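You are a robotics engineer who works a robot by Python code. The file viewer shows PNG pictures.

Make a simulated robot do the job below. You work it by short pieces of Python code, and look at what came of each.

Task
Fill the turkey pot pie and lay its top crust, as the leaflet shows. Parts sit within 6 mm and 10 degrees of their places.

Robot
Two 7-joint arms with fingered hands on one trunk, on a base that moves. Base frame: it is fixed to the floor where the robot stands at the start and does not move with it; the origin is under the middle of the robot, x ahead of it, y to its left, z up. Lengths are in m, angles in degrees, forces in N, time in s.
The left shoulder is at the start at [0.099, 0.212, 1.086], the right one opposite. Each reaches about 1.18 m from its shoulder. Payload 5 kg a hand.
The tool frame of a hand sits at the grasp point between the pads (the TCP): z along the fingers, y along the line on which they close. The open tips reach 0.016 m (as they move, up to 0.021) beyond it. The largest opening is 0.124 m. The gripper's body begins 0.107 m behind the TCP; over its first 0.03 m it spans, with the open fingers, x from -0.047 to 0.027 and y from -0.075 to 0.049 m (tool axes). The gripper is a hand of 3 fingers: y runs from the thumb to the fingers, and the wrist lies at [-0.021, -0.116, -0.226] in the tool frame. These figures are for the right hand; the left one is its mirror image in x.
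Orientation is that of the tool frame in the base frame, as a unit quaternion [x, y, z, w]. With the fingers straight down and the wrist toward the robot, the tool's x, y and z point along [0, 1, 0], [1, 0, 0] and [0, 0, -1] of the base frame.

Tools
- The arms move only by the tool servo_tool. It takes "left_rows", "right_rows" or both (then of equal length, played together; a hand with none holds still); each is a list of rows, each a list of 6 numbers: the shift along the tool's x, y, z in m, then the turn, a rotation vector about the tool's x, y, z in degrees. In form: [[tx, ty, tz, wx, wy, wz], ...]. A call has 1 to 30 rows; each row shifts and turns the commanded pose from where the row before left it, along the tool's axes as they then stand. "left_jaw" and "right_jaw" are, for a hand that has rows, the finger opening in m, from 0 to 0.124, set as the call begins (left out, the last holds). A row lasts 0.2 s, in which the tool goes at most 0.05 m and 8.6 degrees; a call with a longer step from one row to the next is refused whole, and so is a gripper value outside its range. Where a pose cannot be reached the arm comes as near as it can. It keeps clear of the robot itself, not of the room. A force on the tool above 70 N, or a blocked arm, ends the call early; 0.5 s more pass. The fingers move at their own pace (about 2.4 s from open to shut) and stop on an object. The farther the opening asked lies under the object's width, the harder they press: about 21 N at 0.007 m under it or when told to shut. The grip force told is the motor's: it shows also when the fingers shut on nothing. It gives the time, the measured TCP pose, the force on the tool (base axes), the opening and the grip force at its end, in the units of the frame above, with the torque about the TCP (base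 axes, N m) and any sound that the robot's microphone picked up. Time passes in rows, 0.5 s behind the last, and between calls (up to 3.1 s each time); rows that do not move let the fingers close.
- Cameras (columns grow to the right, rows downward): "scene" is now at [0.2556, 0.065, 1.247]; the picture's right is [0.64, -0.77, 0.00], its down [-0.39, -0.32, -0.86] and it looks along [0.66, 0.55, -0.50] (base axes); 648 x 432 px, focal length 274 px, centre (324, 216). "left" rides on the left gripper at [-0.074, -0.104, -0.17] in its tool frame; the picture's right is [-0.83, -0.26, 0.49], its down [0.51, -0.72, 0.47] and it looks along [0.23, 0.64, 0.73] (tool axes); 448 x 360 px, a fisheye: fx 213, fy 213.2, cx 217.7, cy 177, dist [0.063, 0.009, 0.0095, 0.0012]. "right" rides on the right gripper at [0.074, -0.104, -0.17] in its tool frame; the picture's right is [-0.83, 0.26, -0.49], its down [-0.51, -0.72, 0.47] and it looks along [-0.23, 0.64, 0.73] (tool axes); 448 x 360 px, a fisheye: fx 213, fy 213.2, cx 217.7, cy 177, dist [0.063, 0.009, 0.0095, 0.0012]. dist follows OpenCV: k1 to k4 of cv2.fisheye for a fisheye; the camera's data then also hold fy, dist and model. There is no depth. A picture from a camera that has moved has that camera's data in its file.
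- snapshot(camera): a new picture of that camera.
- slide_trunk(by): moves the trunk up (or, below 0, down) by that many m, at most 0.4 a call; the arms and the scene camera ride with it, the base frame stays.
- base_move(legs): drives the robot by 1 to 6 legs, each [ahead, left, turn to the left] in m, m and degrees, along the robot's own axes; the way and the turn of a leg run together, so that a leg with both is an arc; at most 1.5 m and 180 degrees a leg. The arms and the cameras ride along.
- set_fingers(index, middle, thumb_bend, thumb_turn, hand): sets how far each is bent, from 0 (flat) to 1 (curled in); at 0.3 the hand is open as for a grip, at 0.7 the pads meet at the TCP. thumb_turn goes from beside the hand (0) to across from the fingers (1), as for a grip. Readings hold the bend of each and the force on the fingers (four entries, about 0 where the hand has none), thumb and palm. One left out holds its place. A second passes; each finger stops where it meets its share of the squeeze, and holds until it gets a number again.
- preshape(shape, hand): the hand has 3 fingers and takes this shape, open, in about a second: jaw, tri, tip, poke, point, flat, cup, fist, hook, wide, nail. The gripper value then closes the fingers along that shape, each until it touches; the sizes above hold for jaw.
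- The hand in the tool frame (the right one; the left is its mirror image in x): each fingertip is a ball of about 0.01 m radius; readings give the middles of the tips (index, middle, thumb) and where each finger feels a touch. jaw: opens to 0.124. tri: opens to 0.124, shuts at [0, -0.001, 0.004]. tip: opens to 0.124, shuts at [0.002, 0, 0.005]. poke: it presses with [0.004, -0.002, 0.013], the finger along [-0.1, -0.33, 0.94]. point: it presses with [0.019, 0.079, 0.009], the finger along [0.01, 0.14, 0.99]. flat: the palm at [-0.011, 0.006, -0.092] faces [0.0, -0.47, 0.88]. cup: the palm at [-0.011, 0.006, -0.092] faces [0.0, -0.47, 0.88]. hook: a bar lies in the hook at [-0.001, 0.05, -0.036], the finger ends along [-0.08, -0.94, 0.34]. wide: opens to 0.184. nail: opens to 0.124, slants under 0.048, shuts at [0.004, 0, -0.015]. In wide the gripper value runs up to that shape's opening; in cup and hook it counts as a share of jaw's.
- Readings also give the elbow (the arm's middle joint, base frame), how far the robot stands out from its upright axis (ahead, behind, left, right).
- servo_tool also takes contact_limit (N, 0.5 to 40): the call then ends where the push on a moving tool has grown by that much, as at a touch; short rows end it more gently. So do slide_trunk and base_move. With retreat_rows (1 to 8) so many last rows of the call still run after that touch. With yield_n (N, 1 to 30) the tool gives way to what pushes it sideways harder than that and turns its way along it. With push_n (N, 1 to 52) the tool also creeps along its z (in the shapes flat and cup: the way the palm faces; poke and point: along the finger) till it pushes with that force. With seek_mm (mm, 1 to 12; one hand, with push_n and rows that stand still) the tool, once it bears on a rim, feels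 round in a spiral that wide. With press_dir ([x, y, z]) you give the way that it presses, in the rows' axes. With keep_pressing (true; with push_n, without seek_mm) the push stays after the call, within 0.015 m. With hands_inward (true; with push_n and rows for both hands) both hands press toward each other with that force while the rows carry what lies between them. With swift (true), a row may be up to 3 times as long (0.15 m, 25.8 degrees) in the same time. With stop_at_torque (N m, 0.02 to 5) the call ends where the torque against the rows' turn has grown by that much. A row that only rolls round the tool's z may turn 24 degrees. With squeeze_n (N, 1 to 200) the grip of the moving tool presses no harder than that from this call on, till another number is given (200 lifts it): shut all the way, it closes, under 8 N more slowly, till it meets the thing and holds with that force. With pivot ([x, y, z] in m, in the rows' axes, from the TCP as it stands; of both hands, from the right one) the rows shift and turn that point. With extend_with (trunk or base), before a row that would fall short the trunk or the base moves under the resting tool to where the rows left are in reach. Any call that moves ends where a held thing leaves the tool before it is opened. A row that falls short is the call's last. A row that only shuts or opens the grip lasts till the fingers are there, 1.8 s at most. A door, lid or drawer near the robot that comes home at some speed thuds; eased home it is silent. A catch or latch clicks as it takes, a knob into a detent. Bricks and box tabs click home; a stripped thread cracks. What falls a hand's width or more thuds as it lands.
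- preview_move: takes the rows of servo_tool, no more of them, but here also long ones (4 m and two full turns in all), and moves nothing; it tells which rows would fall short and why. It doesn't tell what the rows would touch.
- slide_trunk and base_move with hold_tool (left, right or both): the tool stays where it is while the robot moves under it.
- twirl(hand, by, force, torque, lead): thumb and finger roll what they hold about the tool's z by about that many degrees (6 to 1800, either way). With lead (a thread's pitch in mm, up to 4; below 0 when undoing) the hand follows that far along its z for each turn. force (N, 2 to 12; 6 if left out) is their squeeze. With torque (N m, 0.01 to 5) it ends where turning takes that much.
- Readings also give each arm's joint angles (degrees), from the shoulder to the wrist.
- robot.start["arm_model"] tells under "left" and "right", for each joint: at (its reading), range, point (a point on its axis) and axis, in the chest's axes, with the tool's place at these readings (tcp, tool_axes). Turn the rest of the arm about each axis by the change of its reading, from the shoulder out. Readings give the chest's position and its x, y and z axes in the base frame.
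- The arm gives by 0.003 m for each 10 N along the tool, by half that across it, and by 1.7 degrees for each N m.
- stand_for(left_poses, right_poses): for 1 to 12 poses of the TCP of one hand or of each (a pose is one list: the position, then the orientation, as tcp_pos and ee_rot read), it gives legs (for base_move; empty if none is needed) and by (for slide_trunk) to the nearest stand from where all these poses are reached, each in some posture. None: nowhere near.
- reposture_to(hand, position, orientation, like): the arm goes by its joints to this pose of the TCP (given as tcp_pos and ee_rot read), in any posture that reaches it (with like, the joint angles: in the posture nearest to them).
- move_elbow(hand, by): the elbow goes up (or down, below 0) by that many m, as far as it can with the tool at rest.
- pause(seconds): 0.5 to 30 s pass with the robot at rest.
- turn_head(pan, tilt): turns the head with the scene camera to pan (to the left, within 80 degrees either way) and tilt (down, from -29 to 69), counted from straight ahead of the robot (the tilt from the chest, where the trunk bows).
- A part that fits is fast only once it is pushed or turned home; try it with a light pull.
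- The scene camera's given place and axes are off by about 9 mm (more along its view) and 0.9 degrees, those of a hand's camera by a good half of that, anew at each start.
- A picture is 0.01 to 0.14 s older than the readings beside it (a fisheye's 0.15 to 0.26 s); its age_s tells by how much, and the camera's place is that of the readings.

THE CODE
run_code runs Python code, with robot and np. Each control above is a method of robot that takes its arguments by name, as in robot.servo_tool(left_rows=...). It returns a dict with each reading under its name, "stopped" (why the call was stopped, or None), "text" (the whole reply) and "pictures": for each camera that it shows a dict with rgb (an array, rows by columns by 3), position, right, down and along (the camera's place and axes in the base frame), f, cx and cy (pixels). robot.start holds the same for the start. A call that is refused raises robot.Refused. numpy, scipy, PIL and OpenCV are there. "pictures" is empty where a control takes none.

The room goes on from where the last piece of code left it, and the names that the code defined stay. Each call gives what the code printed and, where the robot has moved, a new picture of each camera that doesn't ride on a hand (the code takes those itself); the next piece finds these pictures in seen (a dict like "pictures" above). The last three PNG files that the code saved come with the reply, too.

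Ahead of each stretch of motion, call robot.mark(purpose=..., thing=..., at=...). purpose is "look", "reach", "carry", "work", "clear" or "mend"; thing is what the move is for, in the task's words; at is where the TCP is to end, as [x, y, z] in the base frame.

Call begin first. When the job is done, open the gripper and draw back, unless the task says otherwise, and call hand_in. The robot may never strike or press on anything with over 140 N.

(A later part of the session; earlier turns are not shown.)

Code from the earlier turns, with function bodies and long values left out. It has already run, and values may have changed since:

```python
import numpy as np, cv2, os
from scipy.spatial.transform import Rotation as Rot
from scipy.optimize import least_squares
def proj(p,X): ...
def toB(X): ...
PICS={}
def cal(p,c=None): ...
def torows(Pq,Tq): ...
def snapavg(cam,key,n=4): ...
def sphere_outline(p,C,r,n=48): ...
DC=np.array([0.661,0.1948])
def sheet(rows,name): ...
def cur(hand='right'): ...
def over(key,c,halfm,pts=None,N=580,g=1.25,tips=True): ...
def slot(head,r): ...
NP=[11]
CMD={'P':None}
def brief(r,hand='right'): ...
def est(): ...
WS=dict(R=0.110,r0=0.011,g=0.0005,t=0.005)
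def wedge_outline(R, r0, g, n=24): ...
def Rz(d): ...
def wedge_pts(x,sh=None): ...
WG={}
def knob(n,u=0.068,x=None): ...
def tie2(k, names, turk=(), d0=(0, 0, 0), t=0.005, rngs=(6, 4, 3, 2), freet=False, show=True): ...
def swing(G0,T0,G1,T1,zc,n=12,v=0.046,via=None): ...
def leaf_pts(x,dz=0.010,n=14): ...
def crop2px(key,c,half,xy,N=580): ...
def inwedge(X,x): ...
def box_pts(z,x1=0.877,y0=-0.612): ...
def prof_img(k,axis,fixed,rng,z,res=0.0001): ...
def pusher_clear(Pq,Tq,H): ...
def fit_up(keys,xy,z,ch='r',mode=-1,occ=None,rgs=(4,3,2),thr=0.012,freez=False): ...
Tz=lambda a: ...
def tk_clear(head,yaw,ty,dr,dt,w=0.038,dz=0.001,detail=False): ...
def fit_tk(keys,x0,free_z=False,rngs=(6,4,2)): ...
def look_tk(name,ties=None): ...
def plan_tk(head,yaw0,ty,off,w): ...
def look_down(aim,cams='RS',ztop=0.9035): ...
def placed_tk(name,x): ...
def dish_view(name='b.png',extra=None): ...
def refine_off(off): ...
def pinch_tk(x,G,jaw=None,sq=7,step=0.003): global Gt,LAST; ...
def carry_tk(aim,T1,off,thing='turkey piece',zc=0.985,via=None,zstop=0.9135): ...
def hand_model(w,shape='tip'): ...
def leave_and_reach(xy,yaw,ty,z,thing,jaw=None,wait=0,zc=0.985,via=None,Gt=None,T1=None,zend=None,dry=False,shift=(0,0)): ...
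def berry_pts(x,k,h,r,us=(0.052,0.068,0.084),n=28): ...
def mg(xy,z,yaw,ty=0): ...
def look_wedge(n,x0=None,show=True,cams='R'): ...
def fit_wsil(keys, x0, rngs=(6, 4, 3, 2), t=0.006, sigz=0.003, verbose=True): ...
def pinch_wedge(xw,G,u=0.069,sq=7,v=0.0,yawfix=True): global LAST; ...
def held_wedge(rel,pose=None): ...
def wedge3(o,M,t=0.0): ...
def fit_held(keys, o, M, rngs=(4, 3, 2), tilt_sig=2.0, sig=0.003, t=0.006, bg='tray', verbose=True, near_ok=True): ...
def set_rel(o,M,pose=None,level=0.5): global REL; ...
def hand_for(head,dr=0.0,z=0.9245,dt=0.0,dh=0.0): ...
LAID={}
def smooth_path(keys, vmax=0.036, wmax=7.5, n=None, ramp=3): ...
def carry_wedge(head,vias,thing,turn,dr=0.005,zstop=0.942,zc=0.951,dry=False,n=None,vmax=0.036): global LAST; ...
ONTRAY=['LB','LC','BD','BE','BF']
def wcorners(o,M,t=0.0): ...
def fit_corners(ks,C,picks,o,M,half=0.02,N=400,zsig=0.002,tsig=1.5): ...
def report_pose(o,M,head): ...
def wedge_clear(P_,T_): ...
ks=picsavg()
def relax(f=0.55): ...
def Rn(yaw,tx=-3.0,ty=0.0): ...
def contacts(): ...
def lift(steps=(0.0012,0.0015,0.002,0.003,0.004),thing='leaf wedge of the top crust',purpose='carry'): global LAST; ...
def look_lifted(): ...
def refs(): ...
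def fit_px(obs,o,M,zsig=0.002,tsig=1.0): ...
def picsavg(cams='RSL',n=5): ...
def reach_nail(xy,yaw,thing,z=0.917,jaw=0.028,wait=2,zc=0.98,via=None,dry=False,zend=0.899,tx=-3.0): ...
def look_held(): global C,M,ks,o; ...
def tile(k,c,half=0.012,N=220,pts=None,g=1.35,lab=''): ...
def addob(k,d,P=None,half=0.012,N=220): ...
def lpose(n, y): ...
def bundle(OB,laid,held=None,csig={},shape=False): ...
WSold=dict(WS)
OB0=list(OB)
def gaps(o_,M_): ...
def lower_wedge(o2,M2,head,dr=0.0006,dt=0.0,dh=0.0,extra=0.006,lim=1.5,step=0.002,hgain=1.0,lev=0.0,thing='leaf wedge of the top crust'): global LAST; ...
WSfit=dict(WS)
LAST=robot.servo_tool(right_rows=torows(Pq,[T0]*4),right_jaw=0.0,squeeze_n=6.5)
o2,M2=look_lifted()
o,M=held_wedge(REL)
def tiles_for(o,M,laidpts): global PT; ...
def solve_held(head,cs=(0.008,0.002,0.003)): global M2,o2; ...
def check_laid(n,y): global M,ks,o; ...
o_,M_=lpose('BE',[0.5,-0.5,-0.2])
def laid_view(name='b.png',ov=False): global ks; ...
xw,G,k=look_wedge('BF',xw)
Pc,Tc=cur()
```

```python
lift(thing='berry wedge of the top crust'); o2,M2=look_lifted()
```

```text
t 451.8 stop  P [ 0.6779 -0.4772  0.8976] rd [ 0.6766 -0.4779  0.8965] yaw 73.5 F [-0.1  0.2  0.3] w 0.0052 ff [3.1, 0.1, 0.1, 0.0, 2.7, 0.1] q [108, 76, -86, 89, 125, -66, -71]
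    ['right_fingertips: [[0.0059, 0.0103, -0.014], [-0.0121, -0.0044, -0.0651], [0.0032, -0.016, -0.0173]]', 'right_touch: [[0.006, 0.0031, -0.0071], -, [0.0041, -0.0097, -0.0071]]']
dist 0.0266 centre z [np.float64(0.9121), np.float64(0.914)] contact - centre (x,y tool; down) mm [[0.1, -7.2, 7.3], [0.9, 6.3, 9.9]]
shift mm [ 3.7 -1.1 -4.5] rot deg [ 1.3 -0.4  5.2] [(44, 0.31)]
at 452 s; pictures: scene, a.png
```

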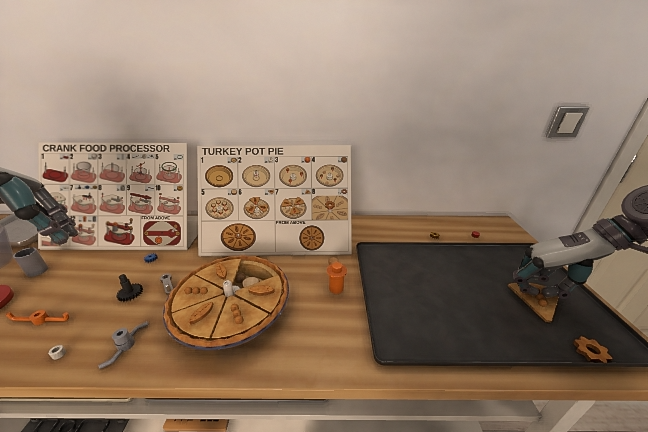

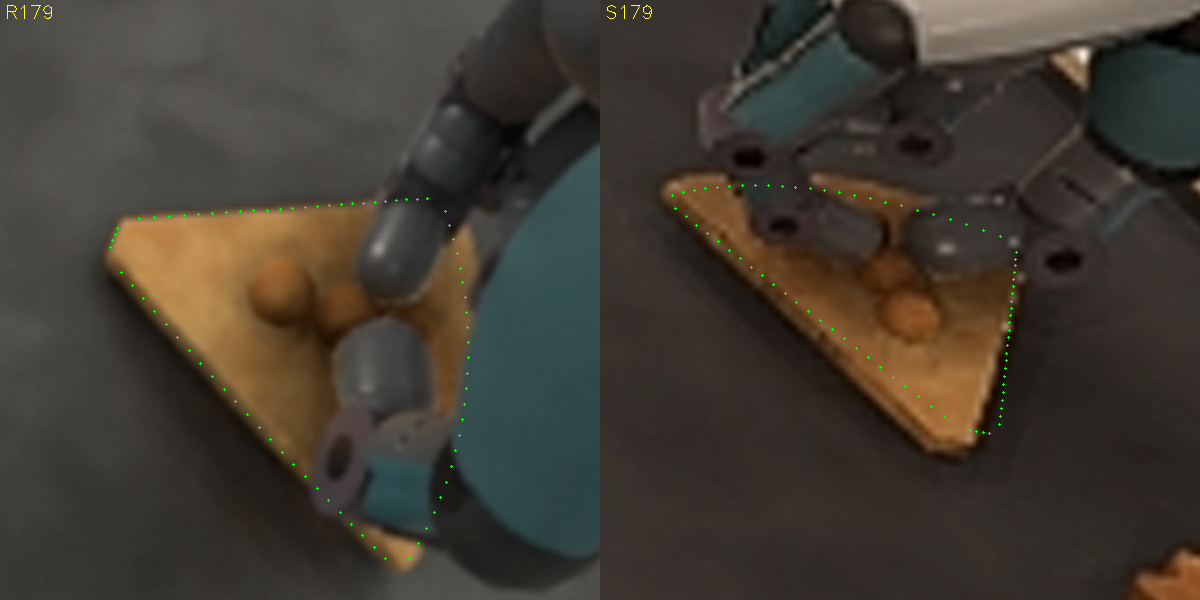

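```python
kk=['R179','S179']
oo,MM=o2+M2@[0.003,0,0]+[0,0,0.003],M2
for it in range(2): oo,MM=fit_held(kk[:1],oo,MM,rngs=(5,4,3,2),tilt_sig=4,sig=0.005)
Pc,Tc=cur(); f=np.array(LAST['right_fingertips']); G=Pc+Tc@((f[0]+f[2])/2); print('G in wedge',((G-oo)@MM*1000).round(1),'heading',np.degrees(np.arctan2(MM[1,0],MM[0,0])),'normal',np.degrees(Rz(-12).T@MM[:,2])[:2].round(1),'corners z',wcorners(oo,MM,0.006)[:,2].round(4))
X=wedge3(oo,MM)[0]; B=np.vstack([sphere_outline(cal(PICS[kk[0]]),oo+MM@[u,0,0.005],0.0078,24) for u in (0.052,0.068,0.084)])
sheet([[over(kk[0],oo+MM@[0.06,0,0],0.065,np.vstack([X,B]),N=800,tips=False,g=1.5),over(kk[0],oo+MM@[0.06,0,0],0.065,None,N=800,tips=False,g=1.5)]],'a.png')
```

```text
shift mm [-3.3 -0.4 -1.5] rot deg [-0.4  0.7  0.5] [(47, 0.25)]
shift mm [-0.4  0.1  0. ] rot deg [-0.8 -0.4 -0.2] [(46, 0.28)]
G in wedge [72.7  0.6 18.4] heading -9.59505234562276 normal [-0.1 -0.3] corners z [0.8889 0.8885 0.8886]
at 452 s; pictures: a.png
```

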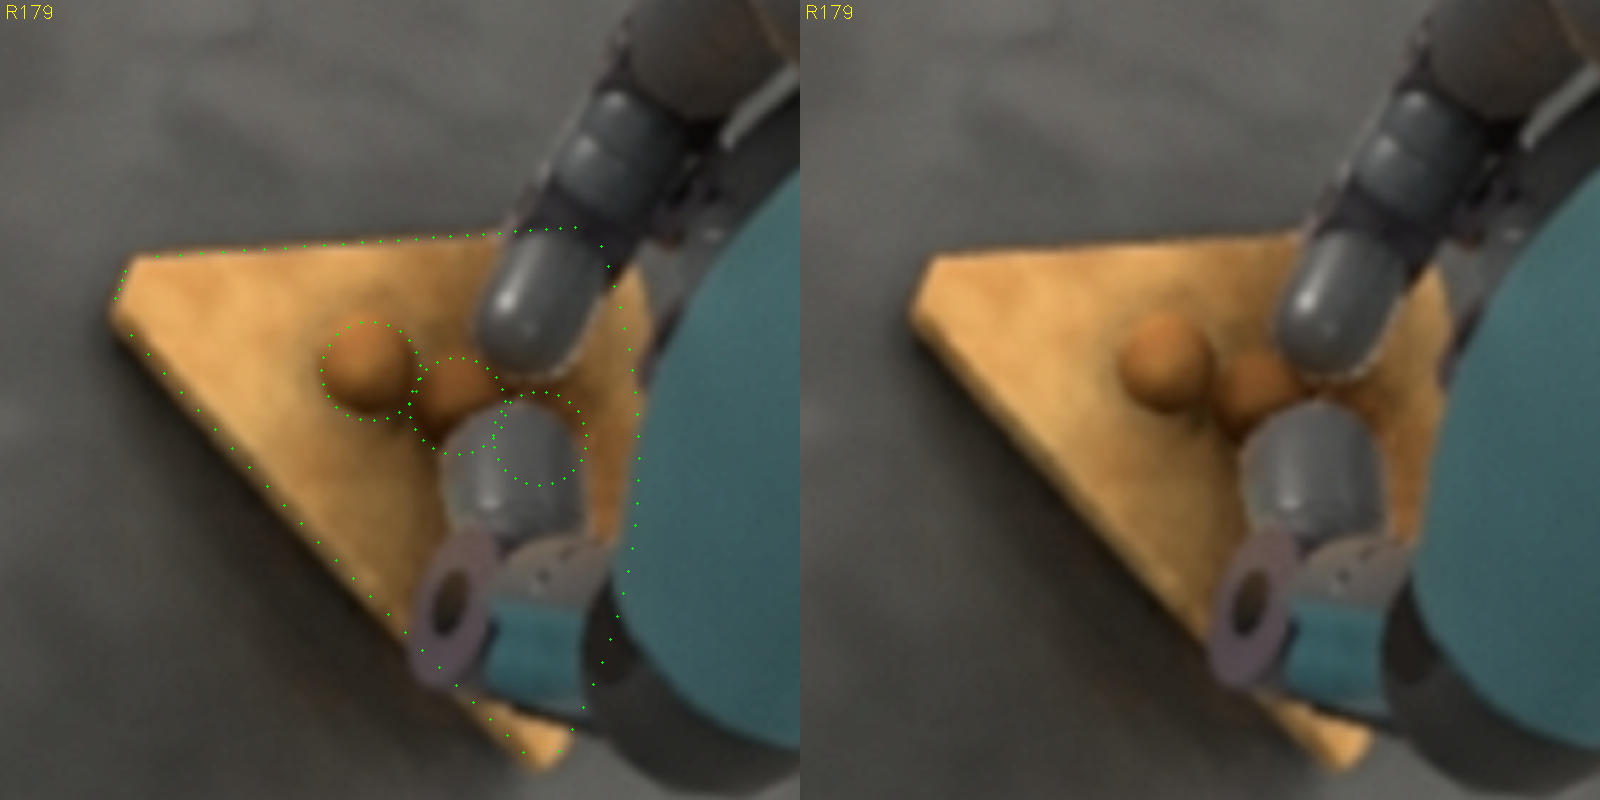

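```python
k=kk[0]; p=cal(PICS[k]); cc=oo+MM@[0.06,0,0]; px=lambda xy:crop2px(k,cc,0.065,xy,800)
E={0:[(160,254),(300,246),(480,235)],1:[(200,388),(300,505),(400,617),(520,745)],2:[(648,330),(636,285),(572,742)],3:[(130,268),(118,297)]}
Bp={0.052:(367,362),0.068:(462,396)}
def dense(o_,M_):
    P,N,I=wedge_outline(WS['R'],WS['r0'],WS['g'],n=200); a=np.radians(np.linspace(-31,31,300)); y=np.linspace(-0.007,0.007,40); t=np.linspace(0.01,0.112,300); c,s=np.cos(np.radians(30)),0.5
    L={0:np.outer(t,[c,s])-WS['g']*np.array([-s,c]),1:np.outer(t,[c,-s])-WS['g']*np.array([-s,-c]),2:WS['R']*np.c_[np.cos(a),np.sin(a)],3:np.c_[0*y+WS['r0'],y]}
    return {e:np.c_[v,0*v[:,0]]@M_.T+o_ for e,v in L.items()}
def sdist(Q,q):
    i=min(np.linalg.norm(Q-q,axis=1).argmin(),len(Q)-2); t=Q[i+1]-Q[i]; t/=np.linalg.norm(t); return (q-Q[i])@[-t[1],t[0]]
def pose(y): M_=Rot.from_rotvec(np.radians(y[3:])).as_matrix()@MM; return cc+y[:3]*1e-3-M_@[0.06,0,0],M_
def f(y):
    o_,M_=pose(y); D=dense(o_,M_); r=[sdist(proj(p,D[e]),px(q))/0.4 for e in E for q in E[e]]
    r+=[x/0.6 for u,q in Bp.items() for x in proj(p,o_+M_@[u,0,0.005])[0]-px(q)]
    return np.r_[r,((G-o_)@M_*1000-[75.3,0.5,12.6])/[1.5,1.5,1.0]]
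s=least_squares(f,np.zeros(6),diff_step=1e-3,x_scale=1.0) ; s=least_squares(f,s.x+1e-2); oo2,MM2=pose(s.x); print(s.x.round(1),s.fun.round(1))
print('G in wedge',((G-oo2)@MM2*1000).round(1),'heading',np.degrees(np.arctan2(MM2[1,0],MM2[0,0])),'normal',np.degrees(Rz(-12).T@MM2[:,2])[:2].round(1),'corners z',wcorners(oo2,MM2,0.006)[:,2].round(4))
X=wedge3(oo2,MM2)[0]; B=np.vstack([sphere_outline(p,oo2+MM2@[u,0,0.005],0.0078,24) for u in (0.052,0.068,0.084)])
sheet([[over(k,cc,0.065,np.vstack([X,B]),N=800,tips=False,g=1.5),over(kk[1],cc,0.065,X,N=800,tips=False,g=1.5)]],'a.png')
```

```text
[ 0.6  0.7  1.7 -3.2 -5.2 -4. ] [ 2.1  0.5 -1.4 -2.5 -1.1  0.2  1.4 -0.5 -0.6 -0.1  0.5  0.8  2.2 -0.4  0.8  0.5 -0.9 -0.3  2.8]
G in wedge [73.9  0.1 15.4] heading -13.481000367346534 normal [-5.8  1.9] corners z [0.8922 0.8955 0.8854]
at 452 s; pictures: a.png
```

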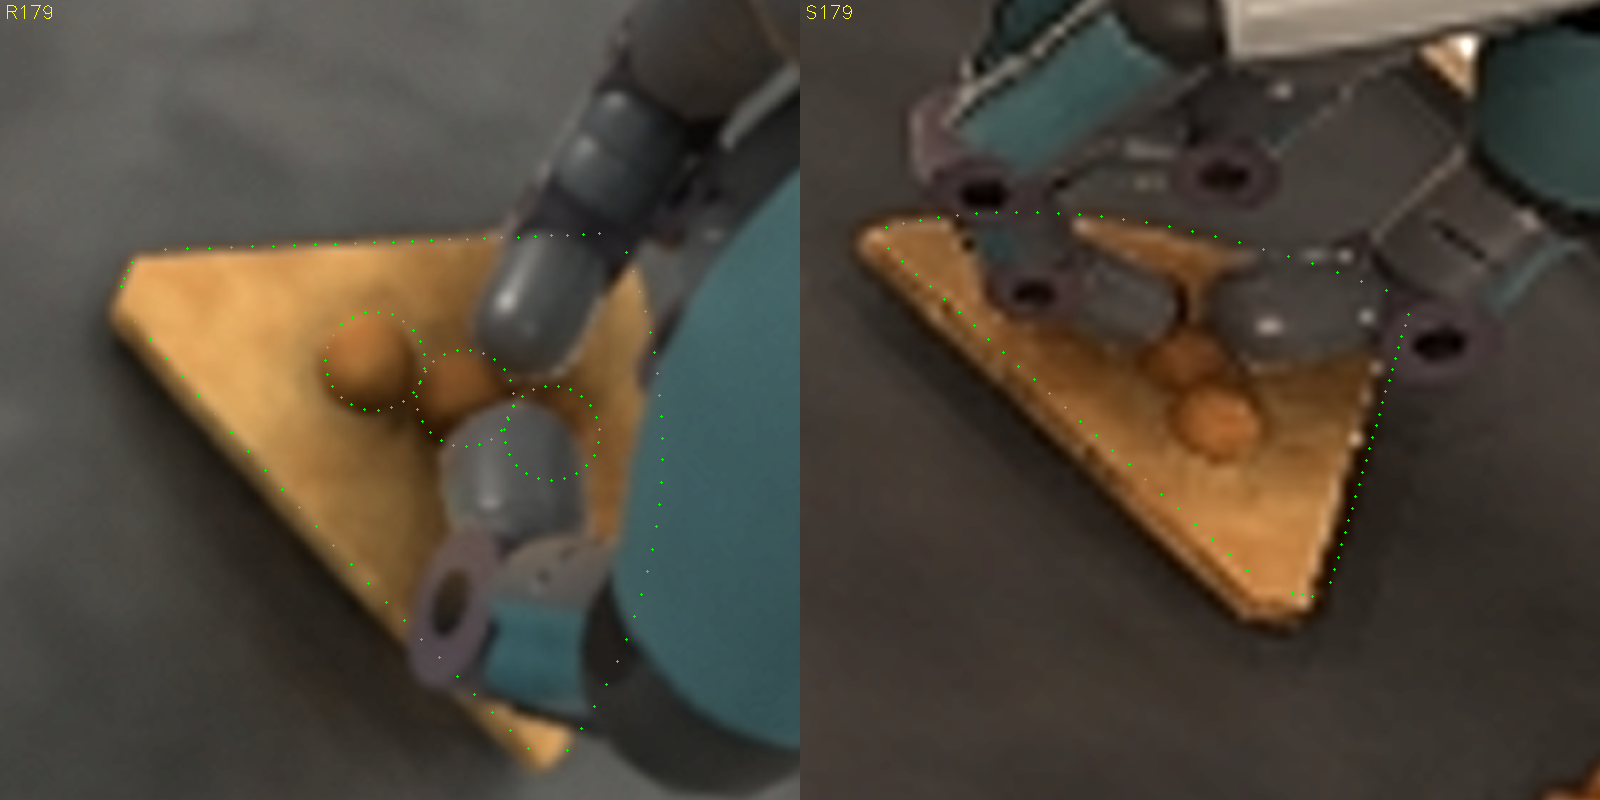

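```python
WG['BFt']=np.array([0.5991,-0.4574,0.8865,-15.0]); dS=tie2('S178',['BFt'],t=0.006)
PICS['S179t']=dict(PICS['S179']); PICS['S179t']['position']=PICS['S179']['position']-dS
oo3,MM3=oo2,MM2
for it in range(3): oo3,MM3=fit_held(['R179','S179t'],oo3,MM3,rngs=(4,3,2),tilt_sig=8,sig=0.004)
print('G in wedge',((G-oo3)@MM3*1000).round(1),'heading',np.degrees(np.arctan2(MM3[1,0],MM3[0,0])),'normal',np.degrees(Rz(-12).T@MM3[:,2])[:2].round(1),'corners z',wcorners(oo3,MM3,0.006)[:,2].round(4))
X=wedge3(oo3,MM3)[0]; B=np.vstack([sphere_outline(p,oo3+MM3@[u,0,0.005],0.0078,24) for u in (0.052,0.068,0.084)])
sheet([[over(k,cc,0.065,np.vstack([X,B]),N=660,tips=False,g=1.5),over('S179t',cc,0.065,X,N=660,tips=False,g=1.5),over('S178t',cc,0.065,wedge_pts(WG['BFt'])[0],N=660,tips=False,g=1.5)]],'a.png')
```

```text
S178 shift mm [-8.5  8.9  8.7] t 6.0 [(49, 0.13)]
shift mm [ 0.5  2.  -4.1] rot deg [ 2.3 -3.6  0.2] [(42, 0.29), (53, 0.18)]
shift mm [ 0.   0.  -0.1] rot deg [ 0.1 -0.   0. ] [(42, 0.28), (54, 0.19)]
shift mm [-0. -0.  0.] rot deg [0. 0. 0.] [(42, 0.28), (54, 0.19)]
G in wedge [75.3 -1.  19.3] heading -13.612589350897306 normal [-8.8 -1.2] corners z [0.8924 0.8897 0.8783]
at 452 s; pictures: a.png
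```

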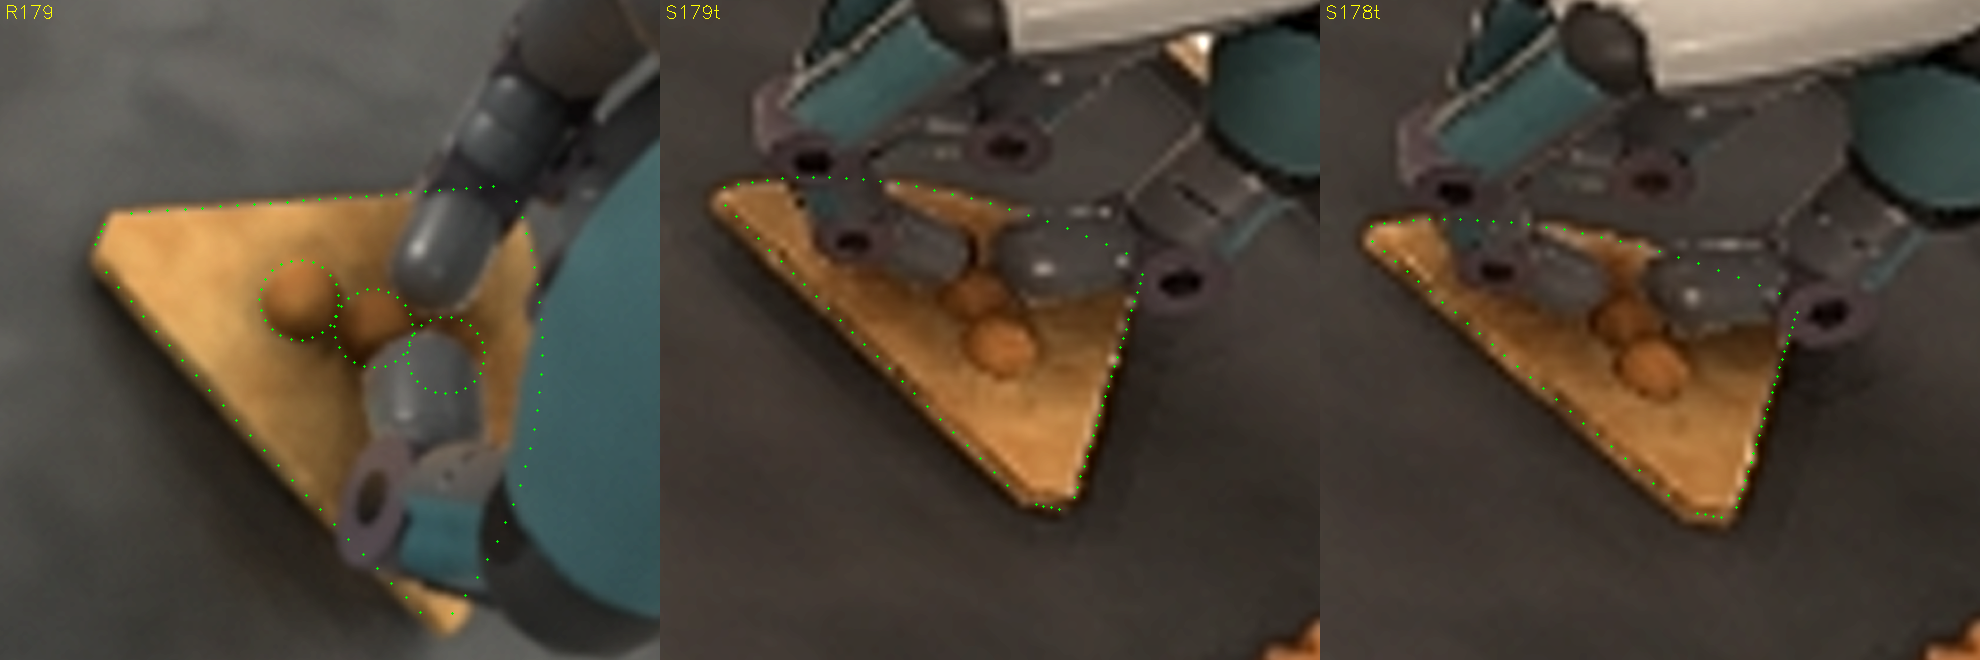

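```python
oo3=oo3+[0,0,0.0035]; set_rel(oo3,MM3,level=0.95)
P0,T0=est(); o,M=held_wedge(REL,(P0,T0)); tl=np.cross(M[:,2],[0,0,1]); print(np.degrees(tl)); ab=REL[0]+REL[1]@[0.076,0,0]; Pq=[P0];Tq=[T0]
for f_,z in zip((0.15,0.45,0.8,1.0),(0.001,0.003,0.005,0.006)):
    T_=Rot.from_rotvec(tl*f_).as_matrix()@T0; Pq.append(P0+T0@ab-T_@ab+[0,0,z]); Tq.append(T_)
robot.mark(purpose='carry',thing='berry wedge of the top crust',at=toB(Pq[-1]).tolist())
LAST=robot.servo_tool(right_rows=torows(Pq,Tq),right_jaw=0.0,squeeze_n=6.5); brief(LAST); contacts(); CMD['P']=Pq[-1].copy(); CMD['T']=Tq[-1].copy(); CMD['zfree']=True
NP[0]+=1; kk=['R%d'%NP[0],'S%d'%NP[0]]; snapavg('right',kk[0]); snapavg('scene',kk[1]); PICS[kk[1]]['position']=PICS[kk[1]]['position']-dS
o,M=held_wedge(REL); oo3,MM3=o-[0,0,0.0035],M
for it in range(2): oo3,MM3=fit_held(kk,oo3,MM3,rngs=(4,3,2),tilt_sig=8,sig=0.004)
Pc,Tc=cur(); f=np.array(LAST['right_fingertips']); G=Pc+Tc@((f[0]+f[2])/2)
print('G in wedge',((G-oo3)@MM3*1000).round(1),'heading',np.degrees(np.arctan2(MM3[1,0],MM3[0,0])),'normal',np.degrees(Rz(-12).T@MM3[:,2])[:2].round(1),'corners z',wcorners(oo3,MM3,0.006)[:,2].round(4))
X=wedge3(oo3,MM3)[0]; sheet([[over(k_,o+M@[0.06,0,0],0.07,X,N=660,tips=False,g=1.5) for k_ in kk]],'a.png')
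```

```text
[ 0.5734  8.248  -0.    ]
t 453.0 stop  P [ 0.678  -0.4758  0.9021] rd [ 0.6768 -0.4781  0.9016] yaw 72.7 F [-0.2  0.2 -0.3] w 0.0045 ff [3.3, 0.0, 0.0, 0.0, 3.0, 0.0] q [109, 72, -86, 84, 126, -74, -67]
    ['right_fingertips: [[0.0059, 0.0103, -0.014], [-0.0114, -0.0041, -0.0648], [0.0034, -0.0168, -0.016]]', 'right_touch: [[0.0071, 0.0029, -0.006], -, [0.0056, -0.0106, -0.0057]]']
dist 0.0273 centre z [np.float64(0.9169), np.float64(0.9181)] contact - centre (x,y tool; down) mm [[1.2, -7.4, 7.9], [2.2, 6.2, 9.8]]
shift mm [-1.  -0.6  0.4] rot deg [-0.3  1.1  0. ] [(45, 0.4), (42, 0.22)]
shift mm [-0.  0.  0.] rot deg [-0.  -0.1 -0. ] [(45, 0.41), (42, 0.21)]
G in wedge [74.9 -0.9 18.4] heading -13.972937849541152 normal [1.2 0.7] corners z [0.892  0.8934 0.8945]
at 453 s; pictures: scene, a.png
```

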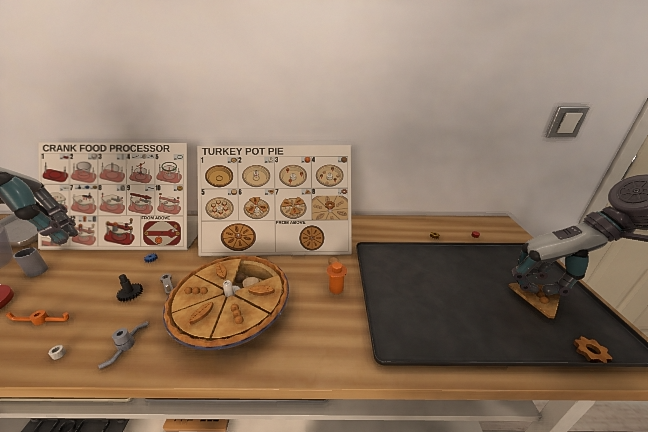

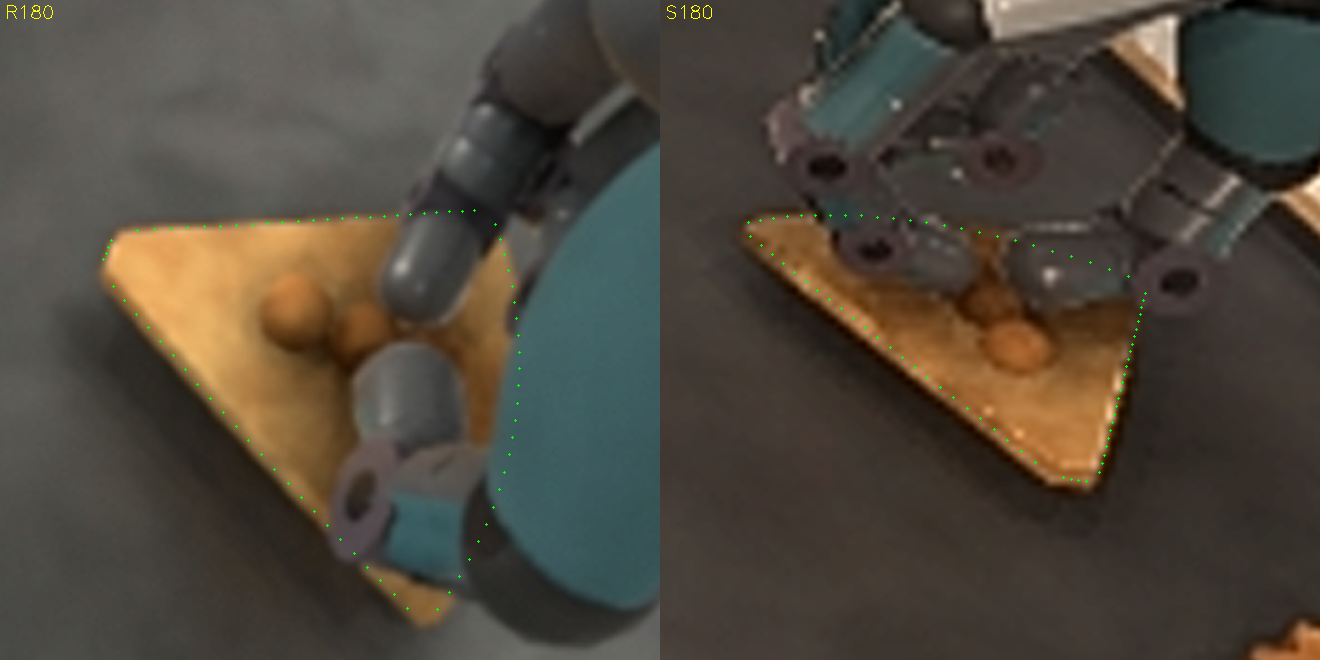

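```python
ONTRAY.remove('BF'); set_rel(oo3+[0,0,0.0035],MM3,level=0.7)
o,M=held_wedge(REL); c0=o+M@[0.069,0,0]; print(c0,slot(-30,0.073))
viasF=[(c0[0],c0[1]+0.014,0.920,0.02),(0.660,-0.38,0.938,0.12),(0.652,-0.17,0.956,0.45),(0.657,-0.02,0.964,0.7),(0.700,0.09,0.964,0.92),(0.722,0.144,0.958,0.99)]
WS.update(WSfit)
def look_held(laidpts):
    global ks,o,M
    NP[0]+=1; ks=[]
    for c in 'RSL':
        k='%s%d'%(c,NP[0]); snapavg({'R':'right','S':'scene','L':'left'}[c],k,n=5); ks.append(k)
        if c=='L': PICS[k]['position']=PICS[k]['position']+[0,0.0035,0]
    o,M=held_wedge(REL); o=o-[0,0,0.004]; X=np.vstack([wedge3(o,M)[0]]+[wedge3(xl[:3],Rz(xl[3]))[0][::2] for xl in LAID.values()])
    sheet([[over(k,o+M@[0.055,0,0],0.085,X,N=660,tips=False) for k in ks]],'a.png'); tiles_for(o,M,laidpts)
carry_wedge(-30,viasF,'berry wedge of the top crust',-16,dr=0.004,zstop=0.946,n=29,dry=True)
```

```text
[ 0.6686 -0.4763  0.9027] [0.7242 0.1583]
rows 29 max acc 0.31 {'wall': np.float64(8.0), 'stem': np.float64(6.6), 'pusher': np.float64(18.2), 'tray': np.float64(16.4), 'LA': np.float64(58.2), 'LC': np.float64(16.5), 'LB': np.float64(16.5), 'BD': np.float64(48.2), 'BE': np.float64(42.7), 'leaflet': np.float64(62.8), 'trayrim': np.float64(58.3)} hand/pusher 34.8 hand/funnel 58.4
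max step 0.028 turn 0.9
every row is in reach
right fingertips at the last pose, as now bent (base frame): [[0.58, 0.939, 0.962], [0.602, 0.921, 1.009], [0.579, 0.912, 0.962]]
at 453 s; pictures: scene
```

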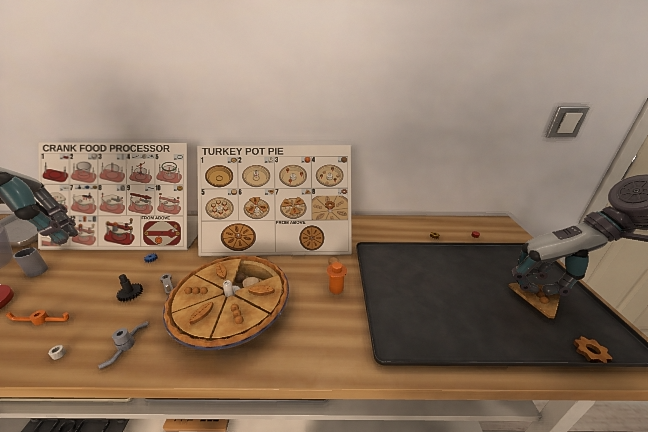

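```python
if carry_wedge(-30,viasF,'berry wedge of the top crust',-16,dr=0.004,zstop=0.947,n=30):
    look_held([('LC',0),('LB',1),('LC',1),('LA',0),('LB',0)]); report_pose(o,M,-30); relax()
```

```text
rows 30 max acc 0.28 {'wall': np.float64(9.0), 'stem': np.float64(6.6), 'pusher': np.float64(18.5), 'tray': np.float64(16.3), 'LA': np.float64(58.3), 'LC': np.float64(16.7), 'LB': np.float64(16.8), 'BD': np.float64(48.3), 'BE': np.float64(42.6), 'leaflet': np.float64(62.8), 'trayrim': np.float64(57.2)} hand/pusher 34.5 hand/funnel 58.9
max step 0.027 turn 0.8
t 459.5 stop  P [0.7333 0.1563 0.9485] rd [0.734  0.1549 0.9488] yaw 56.9 F [ 0.8 -0.  -0.4] w 0.0038 ff [2.5, 0.0, 0.0, 0.0, 2.4, 0.0] q [119, 24, -94, 95, 85, -47, 18]
    ['right_fingertips: [[0.0059, 0.0103, -0.014], [-0.0114, -0.0041, -0.0648], [0.0034, -0.0168, -0.016]]', 'right_touch: [[0.0068, 0.004, -0.0061], -, [0.005, -0.0099, -0.0056]]']
dist 0.0273 centre z [np.float64(0.9634), np.float64(0.9643)] contact - centre (x,y tool; down) mm [[0.9, -6.3, 7.9], [1.6, 6.9, 9.9]]
knob dr 3.9 dt 0.0 mm, z 0.9450, dh 0.18, normal (radial,tang) deg [-0.2 -0.1]
relax mm [ 0.2 -0.3  0. ]
at 460 s; pictures: scene, a.png, b.png
```

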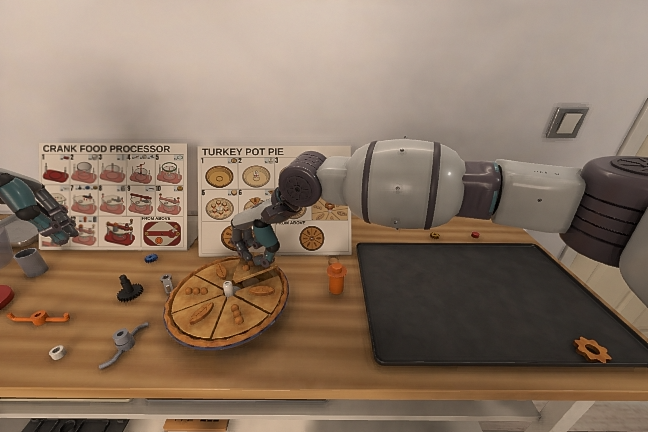

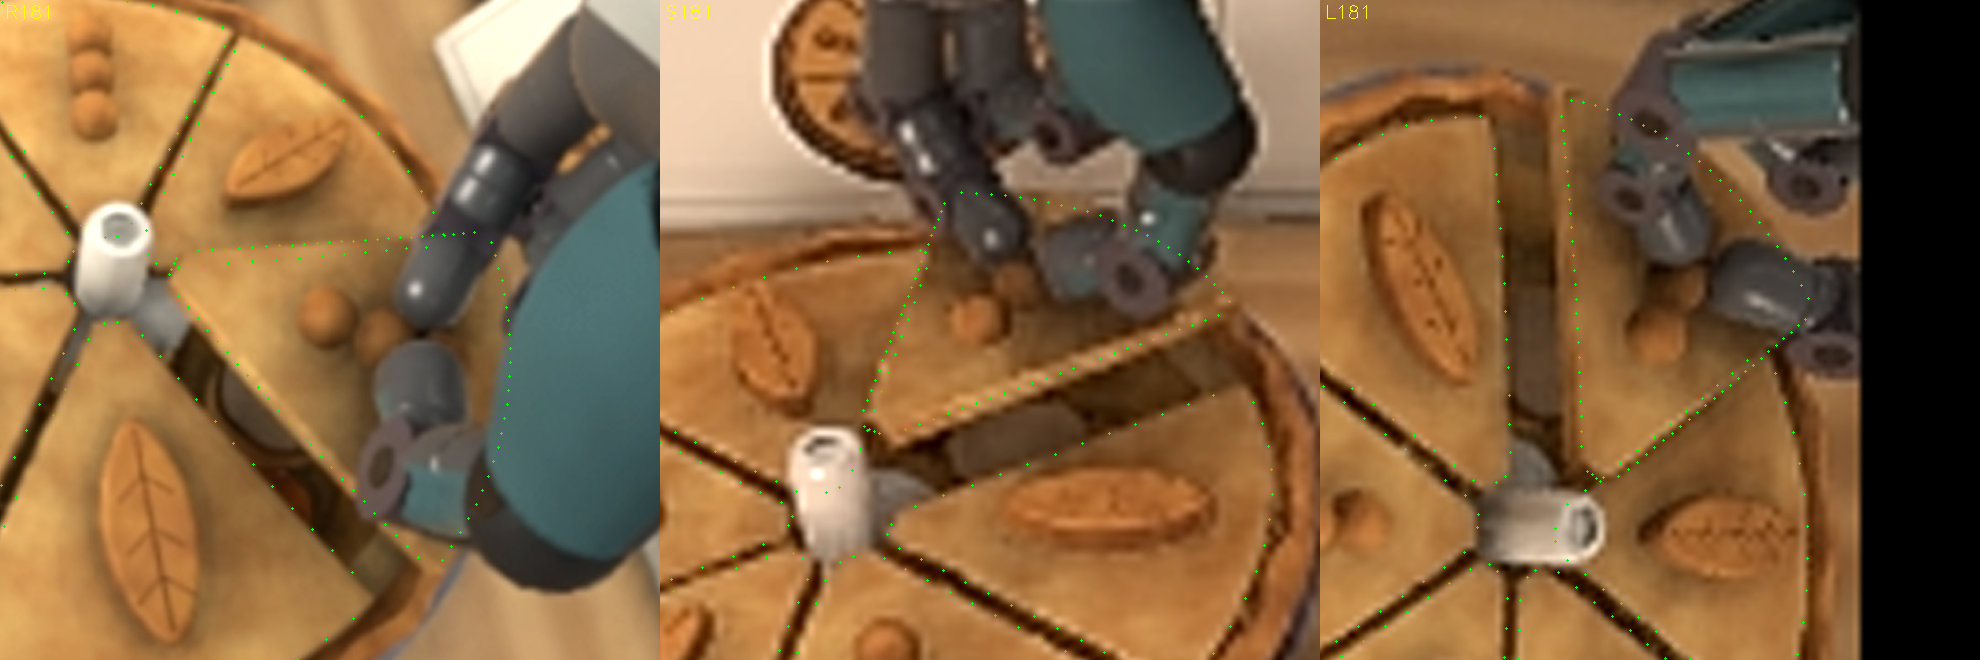

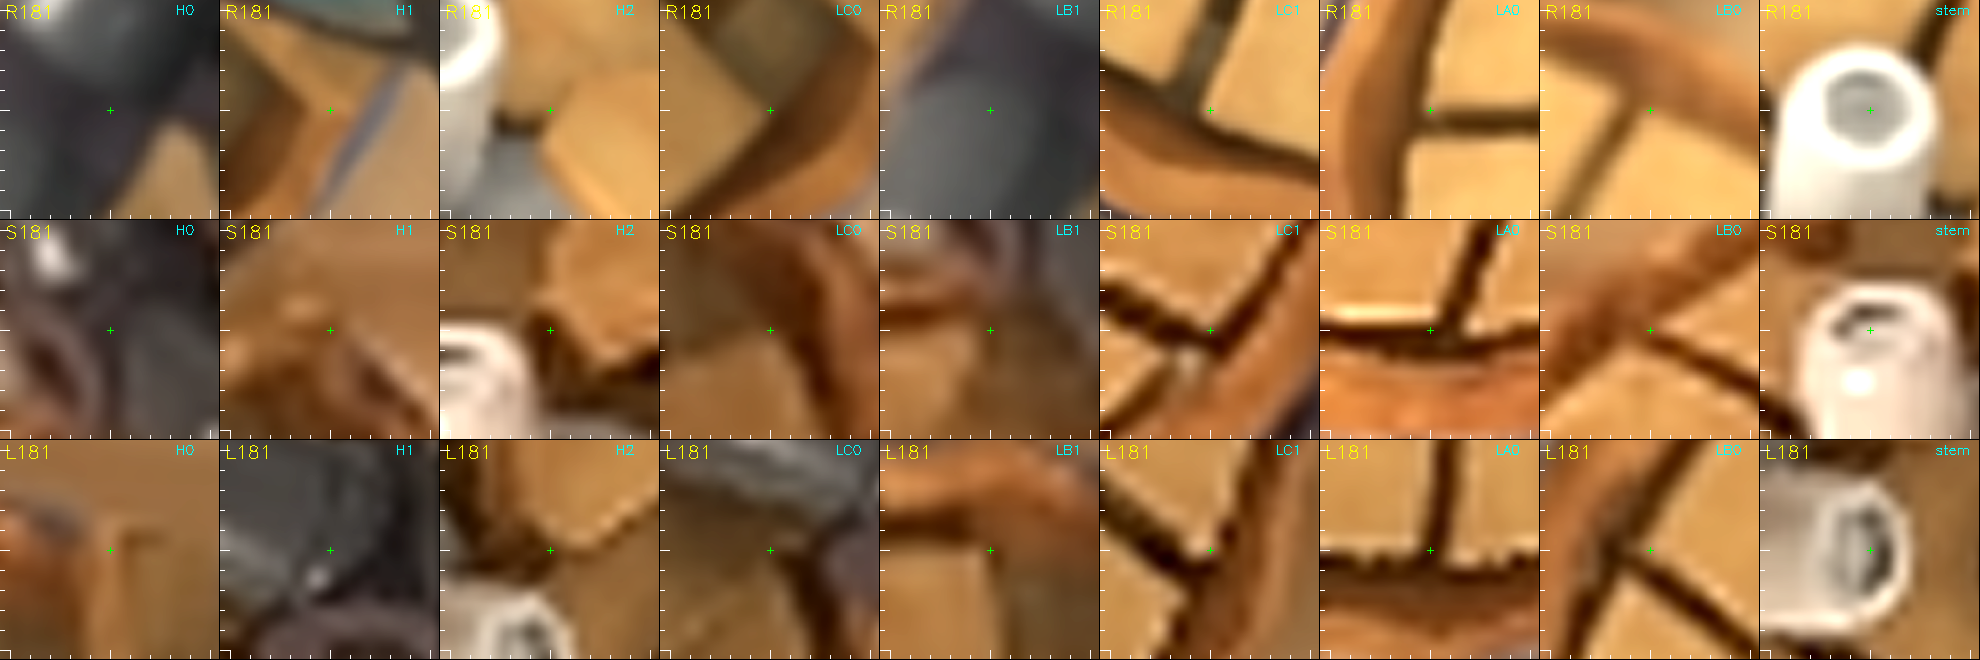

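```python
OB=list(OB0)
addob(ks[0],{('H',1):(112,108),('H',2):(123,105),('LC',0):(105,112),('LC',1):(100,122),('LA',0):(90,138),('LB',0):(103,110),'stem':(108,108)})
addob(ks[1],{('H',1):(100,85),('H',2):(132,102),('LC',0):(115,115),('LB',1):(98,108),('LC',1):(115,95),('LA',0):(117,92),('LB',0):(120,103),'stem':(115,105)})
addob(ks[2],{('H',0):(122,98),('H',2):(120,88),('LC',0):(108,115),('LB',1):(105,103),('LC',1):(108,115),('LA',0):(100,112),('LB',0):(100,103),'stem':(107,112)})
solve_held(-30)
for y in ([0.5,0,0],[0.5,0.5,0.3],[0.5,0.3,0.3]): print(y,gaps(*lpose('BF',y)))
```

```text
LA dr,dt,dh [ 0.7 -0.9 -0.5] | LB dr,dt,dh [2.4 0.1 1. ] | LC dr,dt,dh [ 1.8 -0.9 -0.2] | 
{'L162': [-0.2, 1.4, -0.4], 'L181': [0.1, 1.1, 0.4], 'R159': [0.3, -0.2, 0.4], 'R160': [0.3, 0.1, 0.7], 'R181': [-0.8, -0.4, 0.6], 'S162': [0.9, 0.1, -0.6], 'S181': [2.6, 0.4, -1.2]}
rms px 0.44 big [('R181', ('LA', 0), [0.8, -2.7]), ('S181', ('H', 2), [-1.0, -0.9])]
held sd [0.6 0.5 0.7 1.6 0.9 0.7]
knob dr 5.2 dt 0.9 mm, z 0.9461, dh 0.16, normal (radial,tang) deg [-0.1 -1.8]
{'LC': (np.float64(7.6), np.float64(8.2)), 'LB': (np.float64(5.9), np.float64(7.1)), 'crimp': np.float64(-2.1), 'stem': np.float64(8.2)}
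[0.5, 0, 0] {'LC': (np.float64(4.6), np.float64(5.0)), 'LB': (np.float64(4.2), np.float64(5.6)), 'crimp': np.float64(2.6), 'stem': np.float64(3.6)}
[0.5, 0.5, 0.3] {'LC': (np.float64(4.8), np.float64(5.6)), 'LB': (np.float64(4.0), np.float64(4.9)), 'crimp': np.float64(2.6), 'stem': np.float64(3.6)}
[0.5, 0.3, 0.3] {'LC': (np.float64(4.7), np.float64(5.5)), 'LB': (np.float64(4.1), np.float64(5.1)), 'crimp': np.float64(2.6), 'stem': np.float64(3.6)}
at 460 s; pictures: a.png
```

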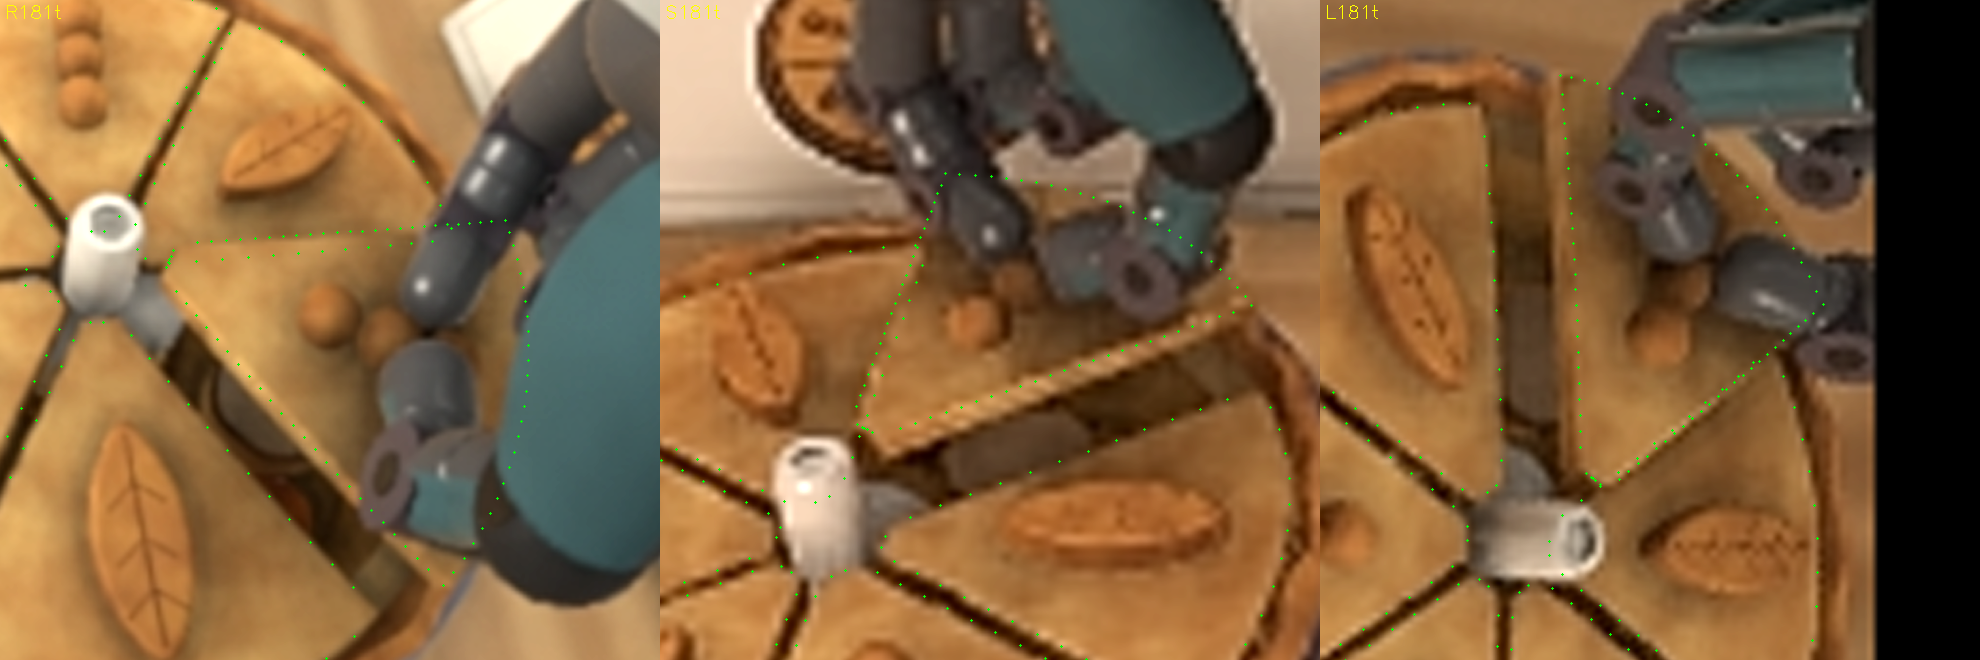

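```python
OB=[x for x in OB if not (x[0]==ks[0] and x[1]==('LA',0))]
solve_held(-30)
lower_wedge(o2,M2,-30,dr=0.001,dt=0.0003,dh=0.3,lev=0.5,lim=2.0,thing='berry wedge of the top crust')
check_laid('BF',[1,0.3,0.3]); tiles_for(o,M,[('LC',0),('LB',1)])
```

```text
LA dr,dt,dh [ 0.7 -1.3 -0.5] | LB dr,dt,dh [2.5 0.1 1. ] | LC dr,dt,dh [ 1.7 -0.8 -0.2] | 
{'L162': [-0.3, 1.3, -0.3], 'L181': [0.1, 1.1, 0.6], 'R159': [0.2, -0.4, 0.4], 'R160': [0.2, -0.0, 0.7], 'R181': [-0.6, -0.1, 0.3], 'S162': [0.8, -0.0, -0.7], 'S181': [2.6, 0.4, -1.2]}
rms px 0.32 big [('R181', ('LC', 1), [0.3, -1.0]), ('S181', ('H', 2), [-0.9, -0.8])]
held sd [0.5 0.5 0.7 1.5 0.9 0.7]
knob dr 5.2 dt 0.6 mm, z 0.9460, dh -0.08, normal (radial,tang) deg [-0.2 -1.1]
{'LC': (np.float64(7.6), np.float64(7.8)), 'LB': (np.float64(6.0), np.float64(7.5)), 'crimp': np.float64(-2.1), 'stem': np.float64(8.3)}
dxy [-3.8  1.8] dyaw 0.38 dz 27.5 tilt [-0.4  0.4  0. ]
t 463.0 stop stopped in row 15 (right hand): the force on the tool change P [0.7318 0.1584 0.9267] rd [0.7306 0.1558 0.9262] yaw 56.8 F [ 0.2  0.1 -0.6] w 0.0038 ff [3.6, 0.0, 0.0, 0.1, 3.0, 0.0] q [118, 24, -94, 95, 84, -47, 18]
    ['right_fingertips: [[0.0059, 0.0103, -0.014], [-0.0114, -0.0041, -0.0648], [0.0034, -0.0168, -0.016]]', 'right_touch: [[0.0065, 0.0028, -0.0062], -, [0.0064, -0.0102, -0.0059]]']
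dist 0.0273 centre z [np.float64(0.9415), np.float64(0.9427)] contact - centre (x,y tool; down) mm [[0.6, -7.5, 7.8], [3.0, 6.6, 9.5]]
sank mm 20.7 of 21.5
at 463 s; pictures: scene, a.png, b.png
```

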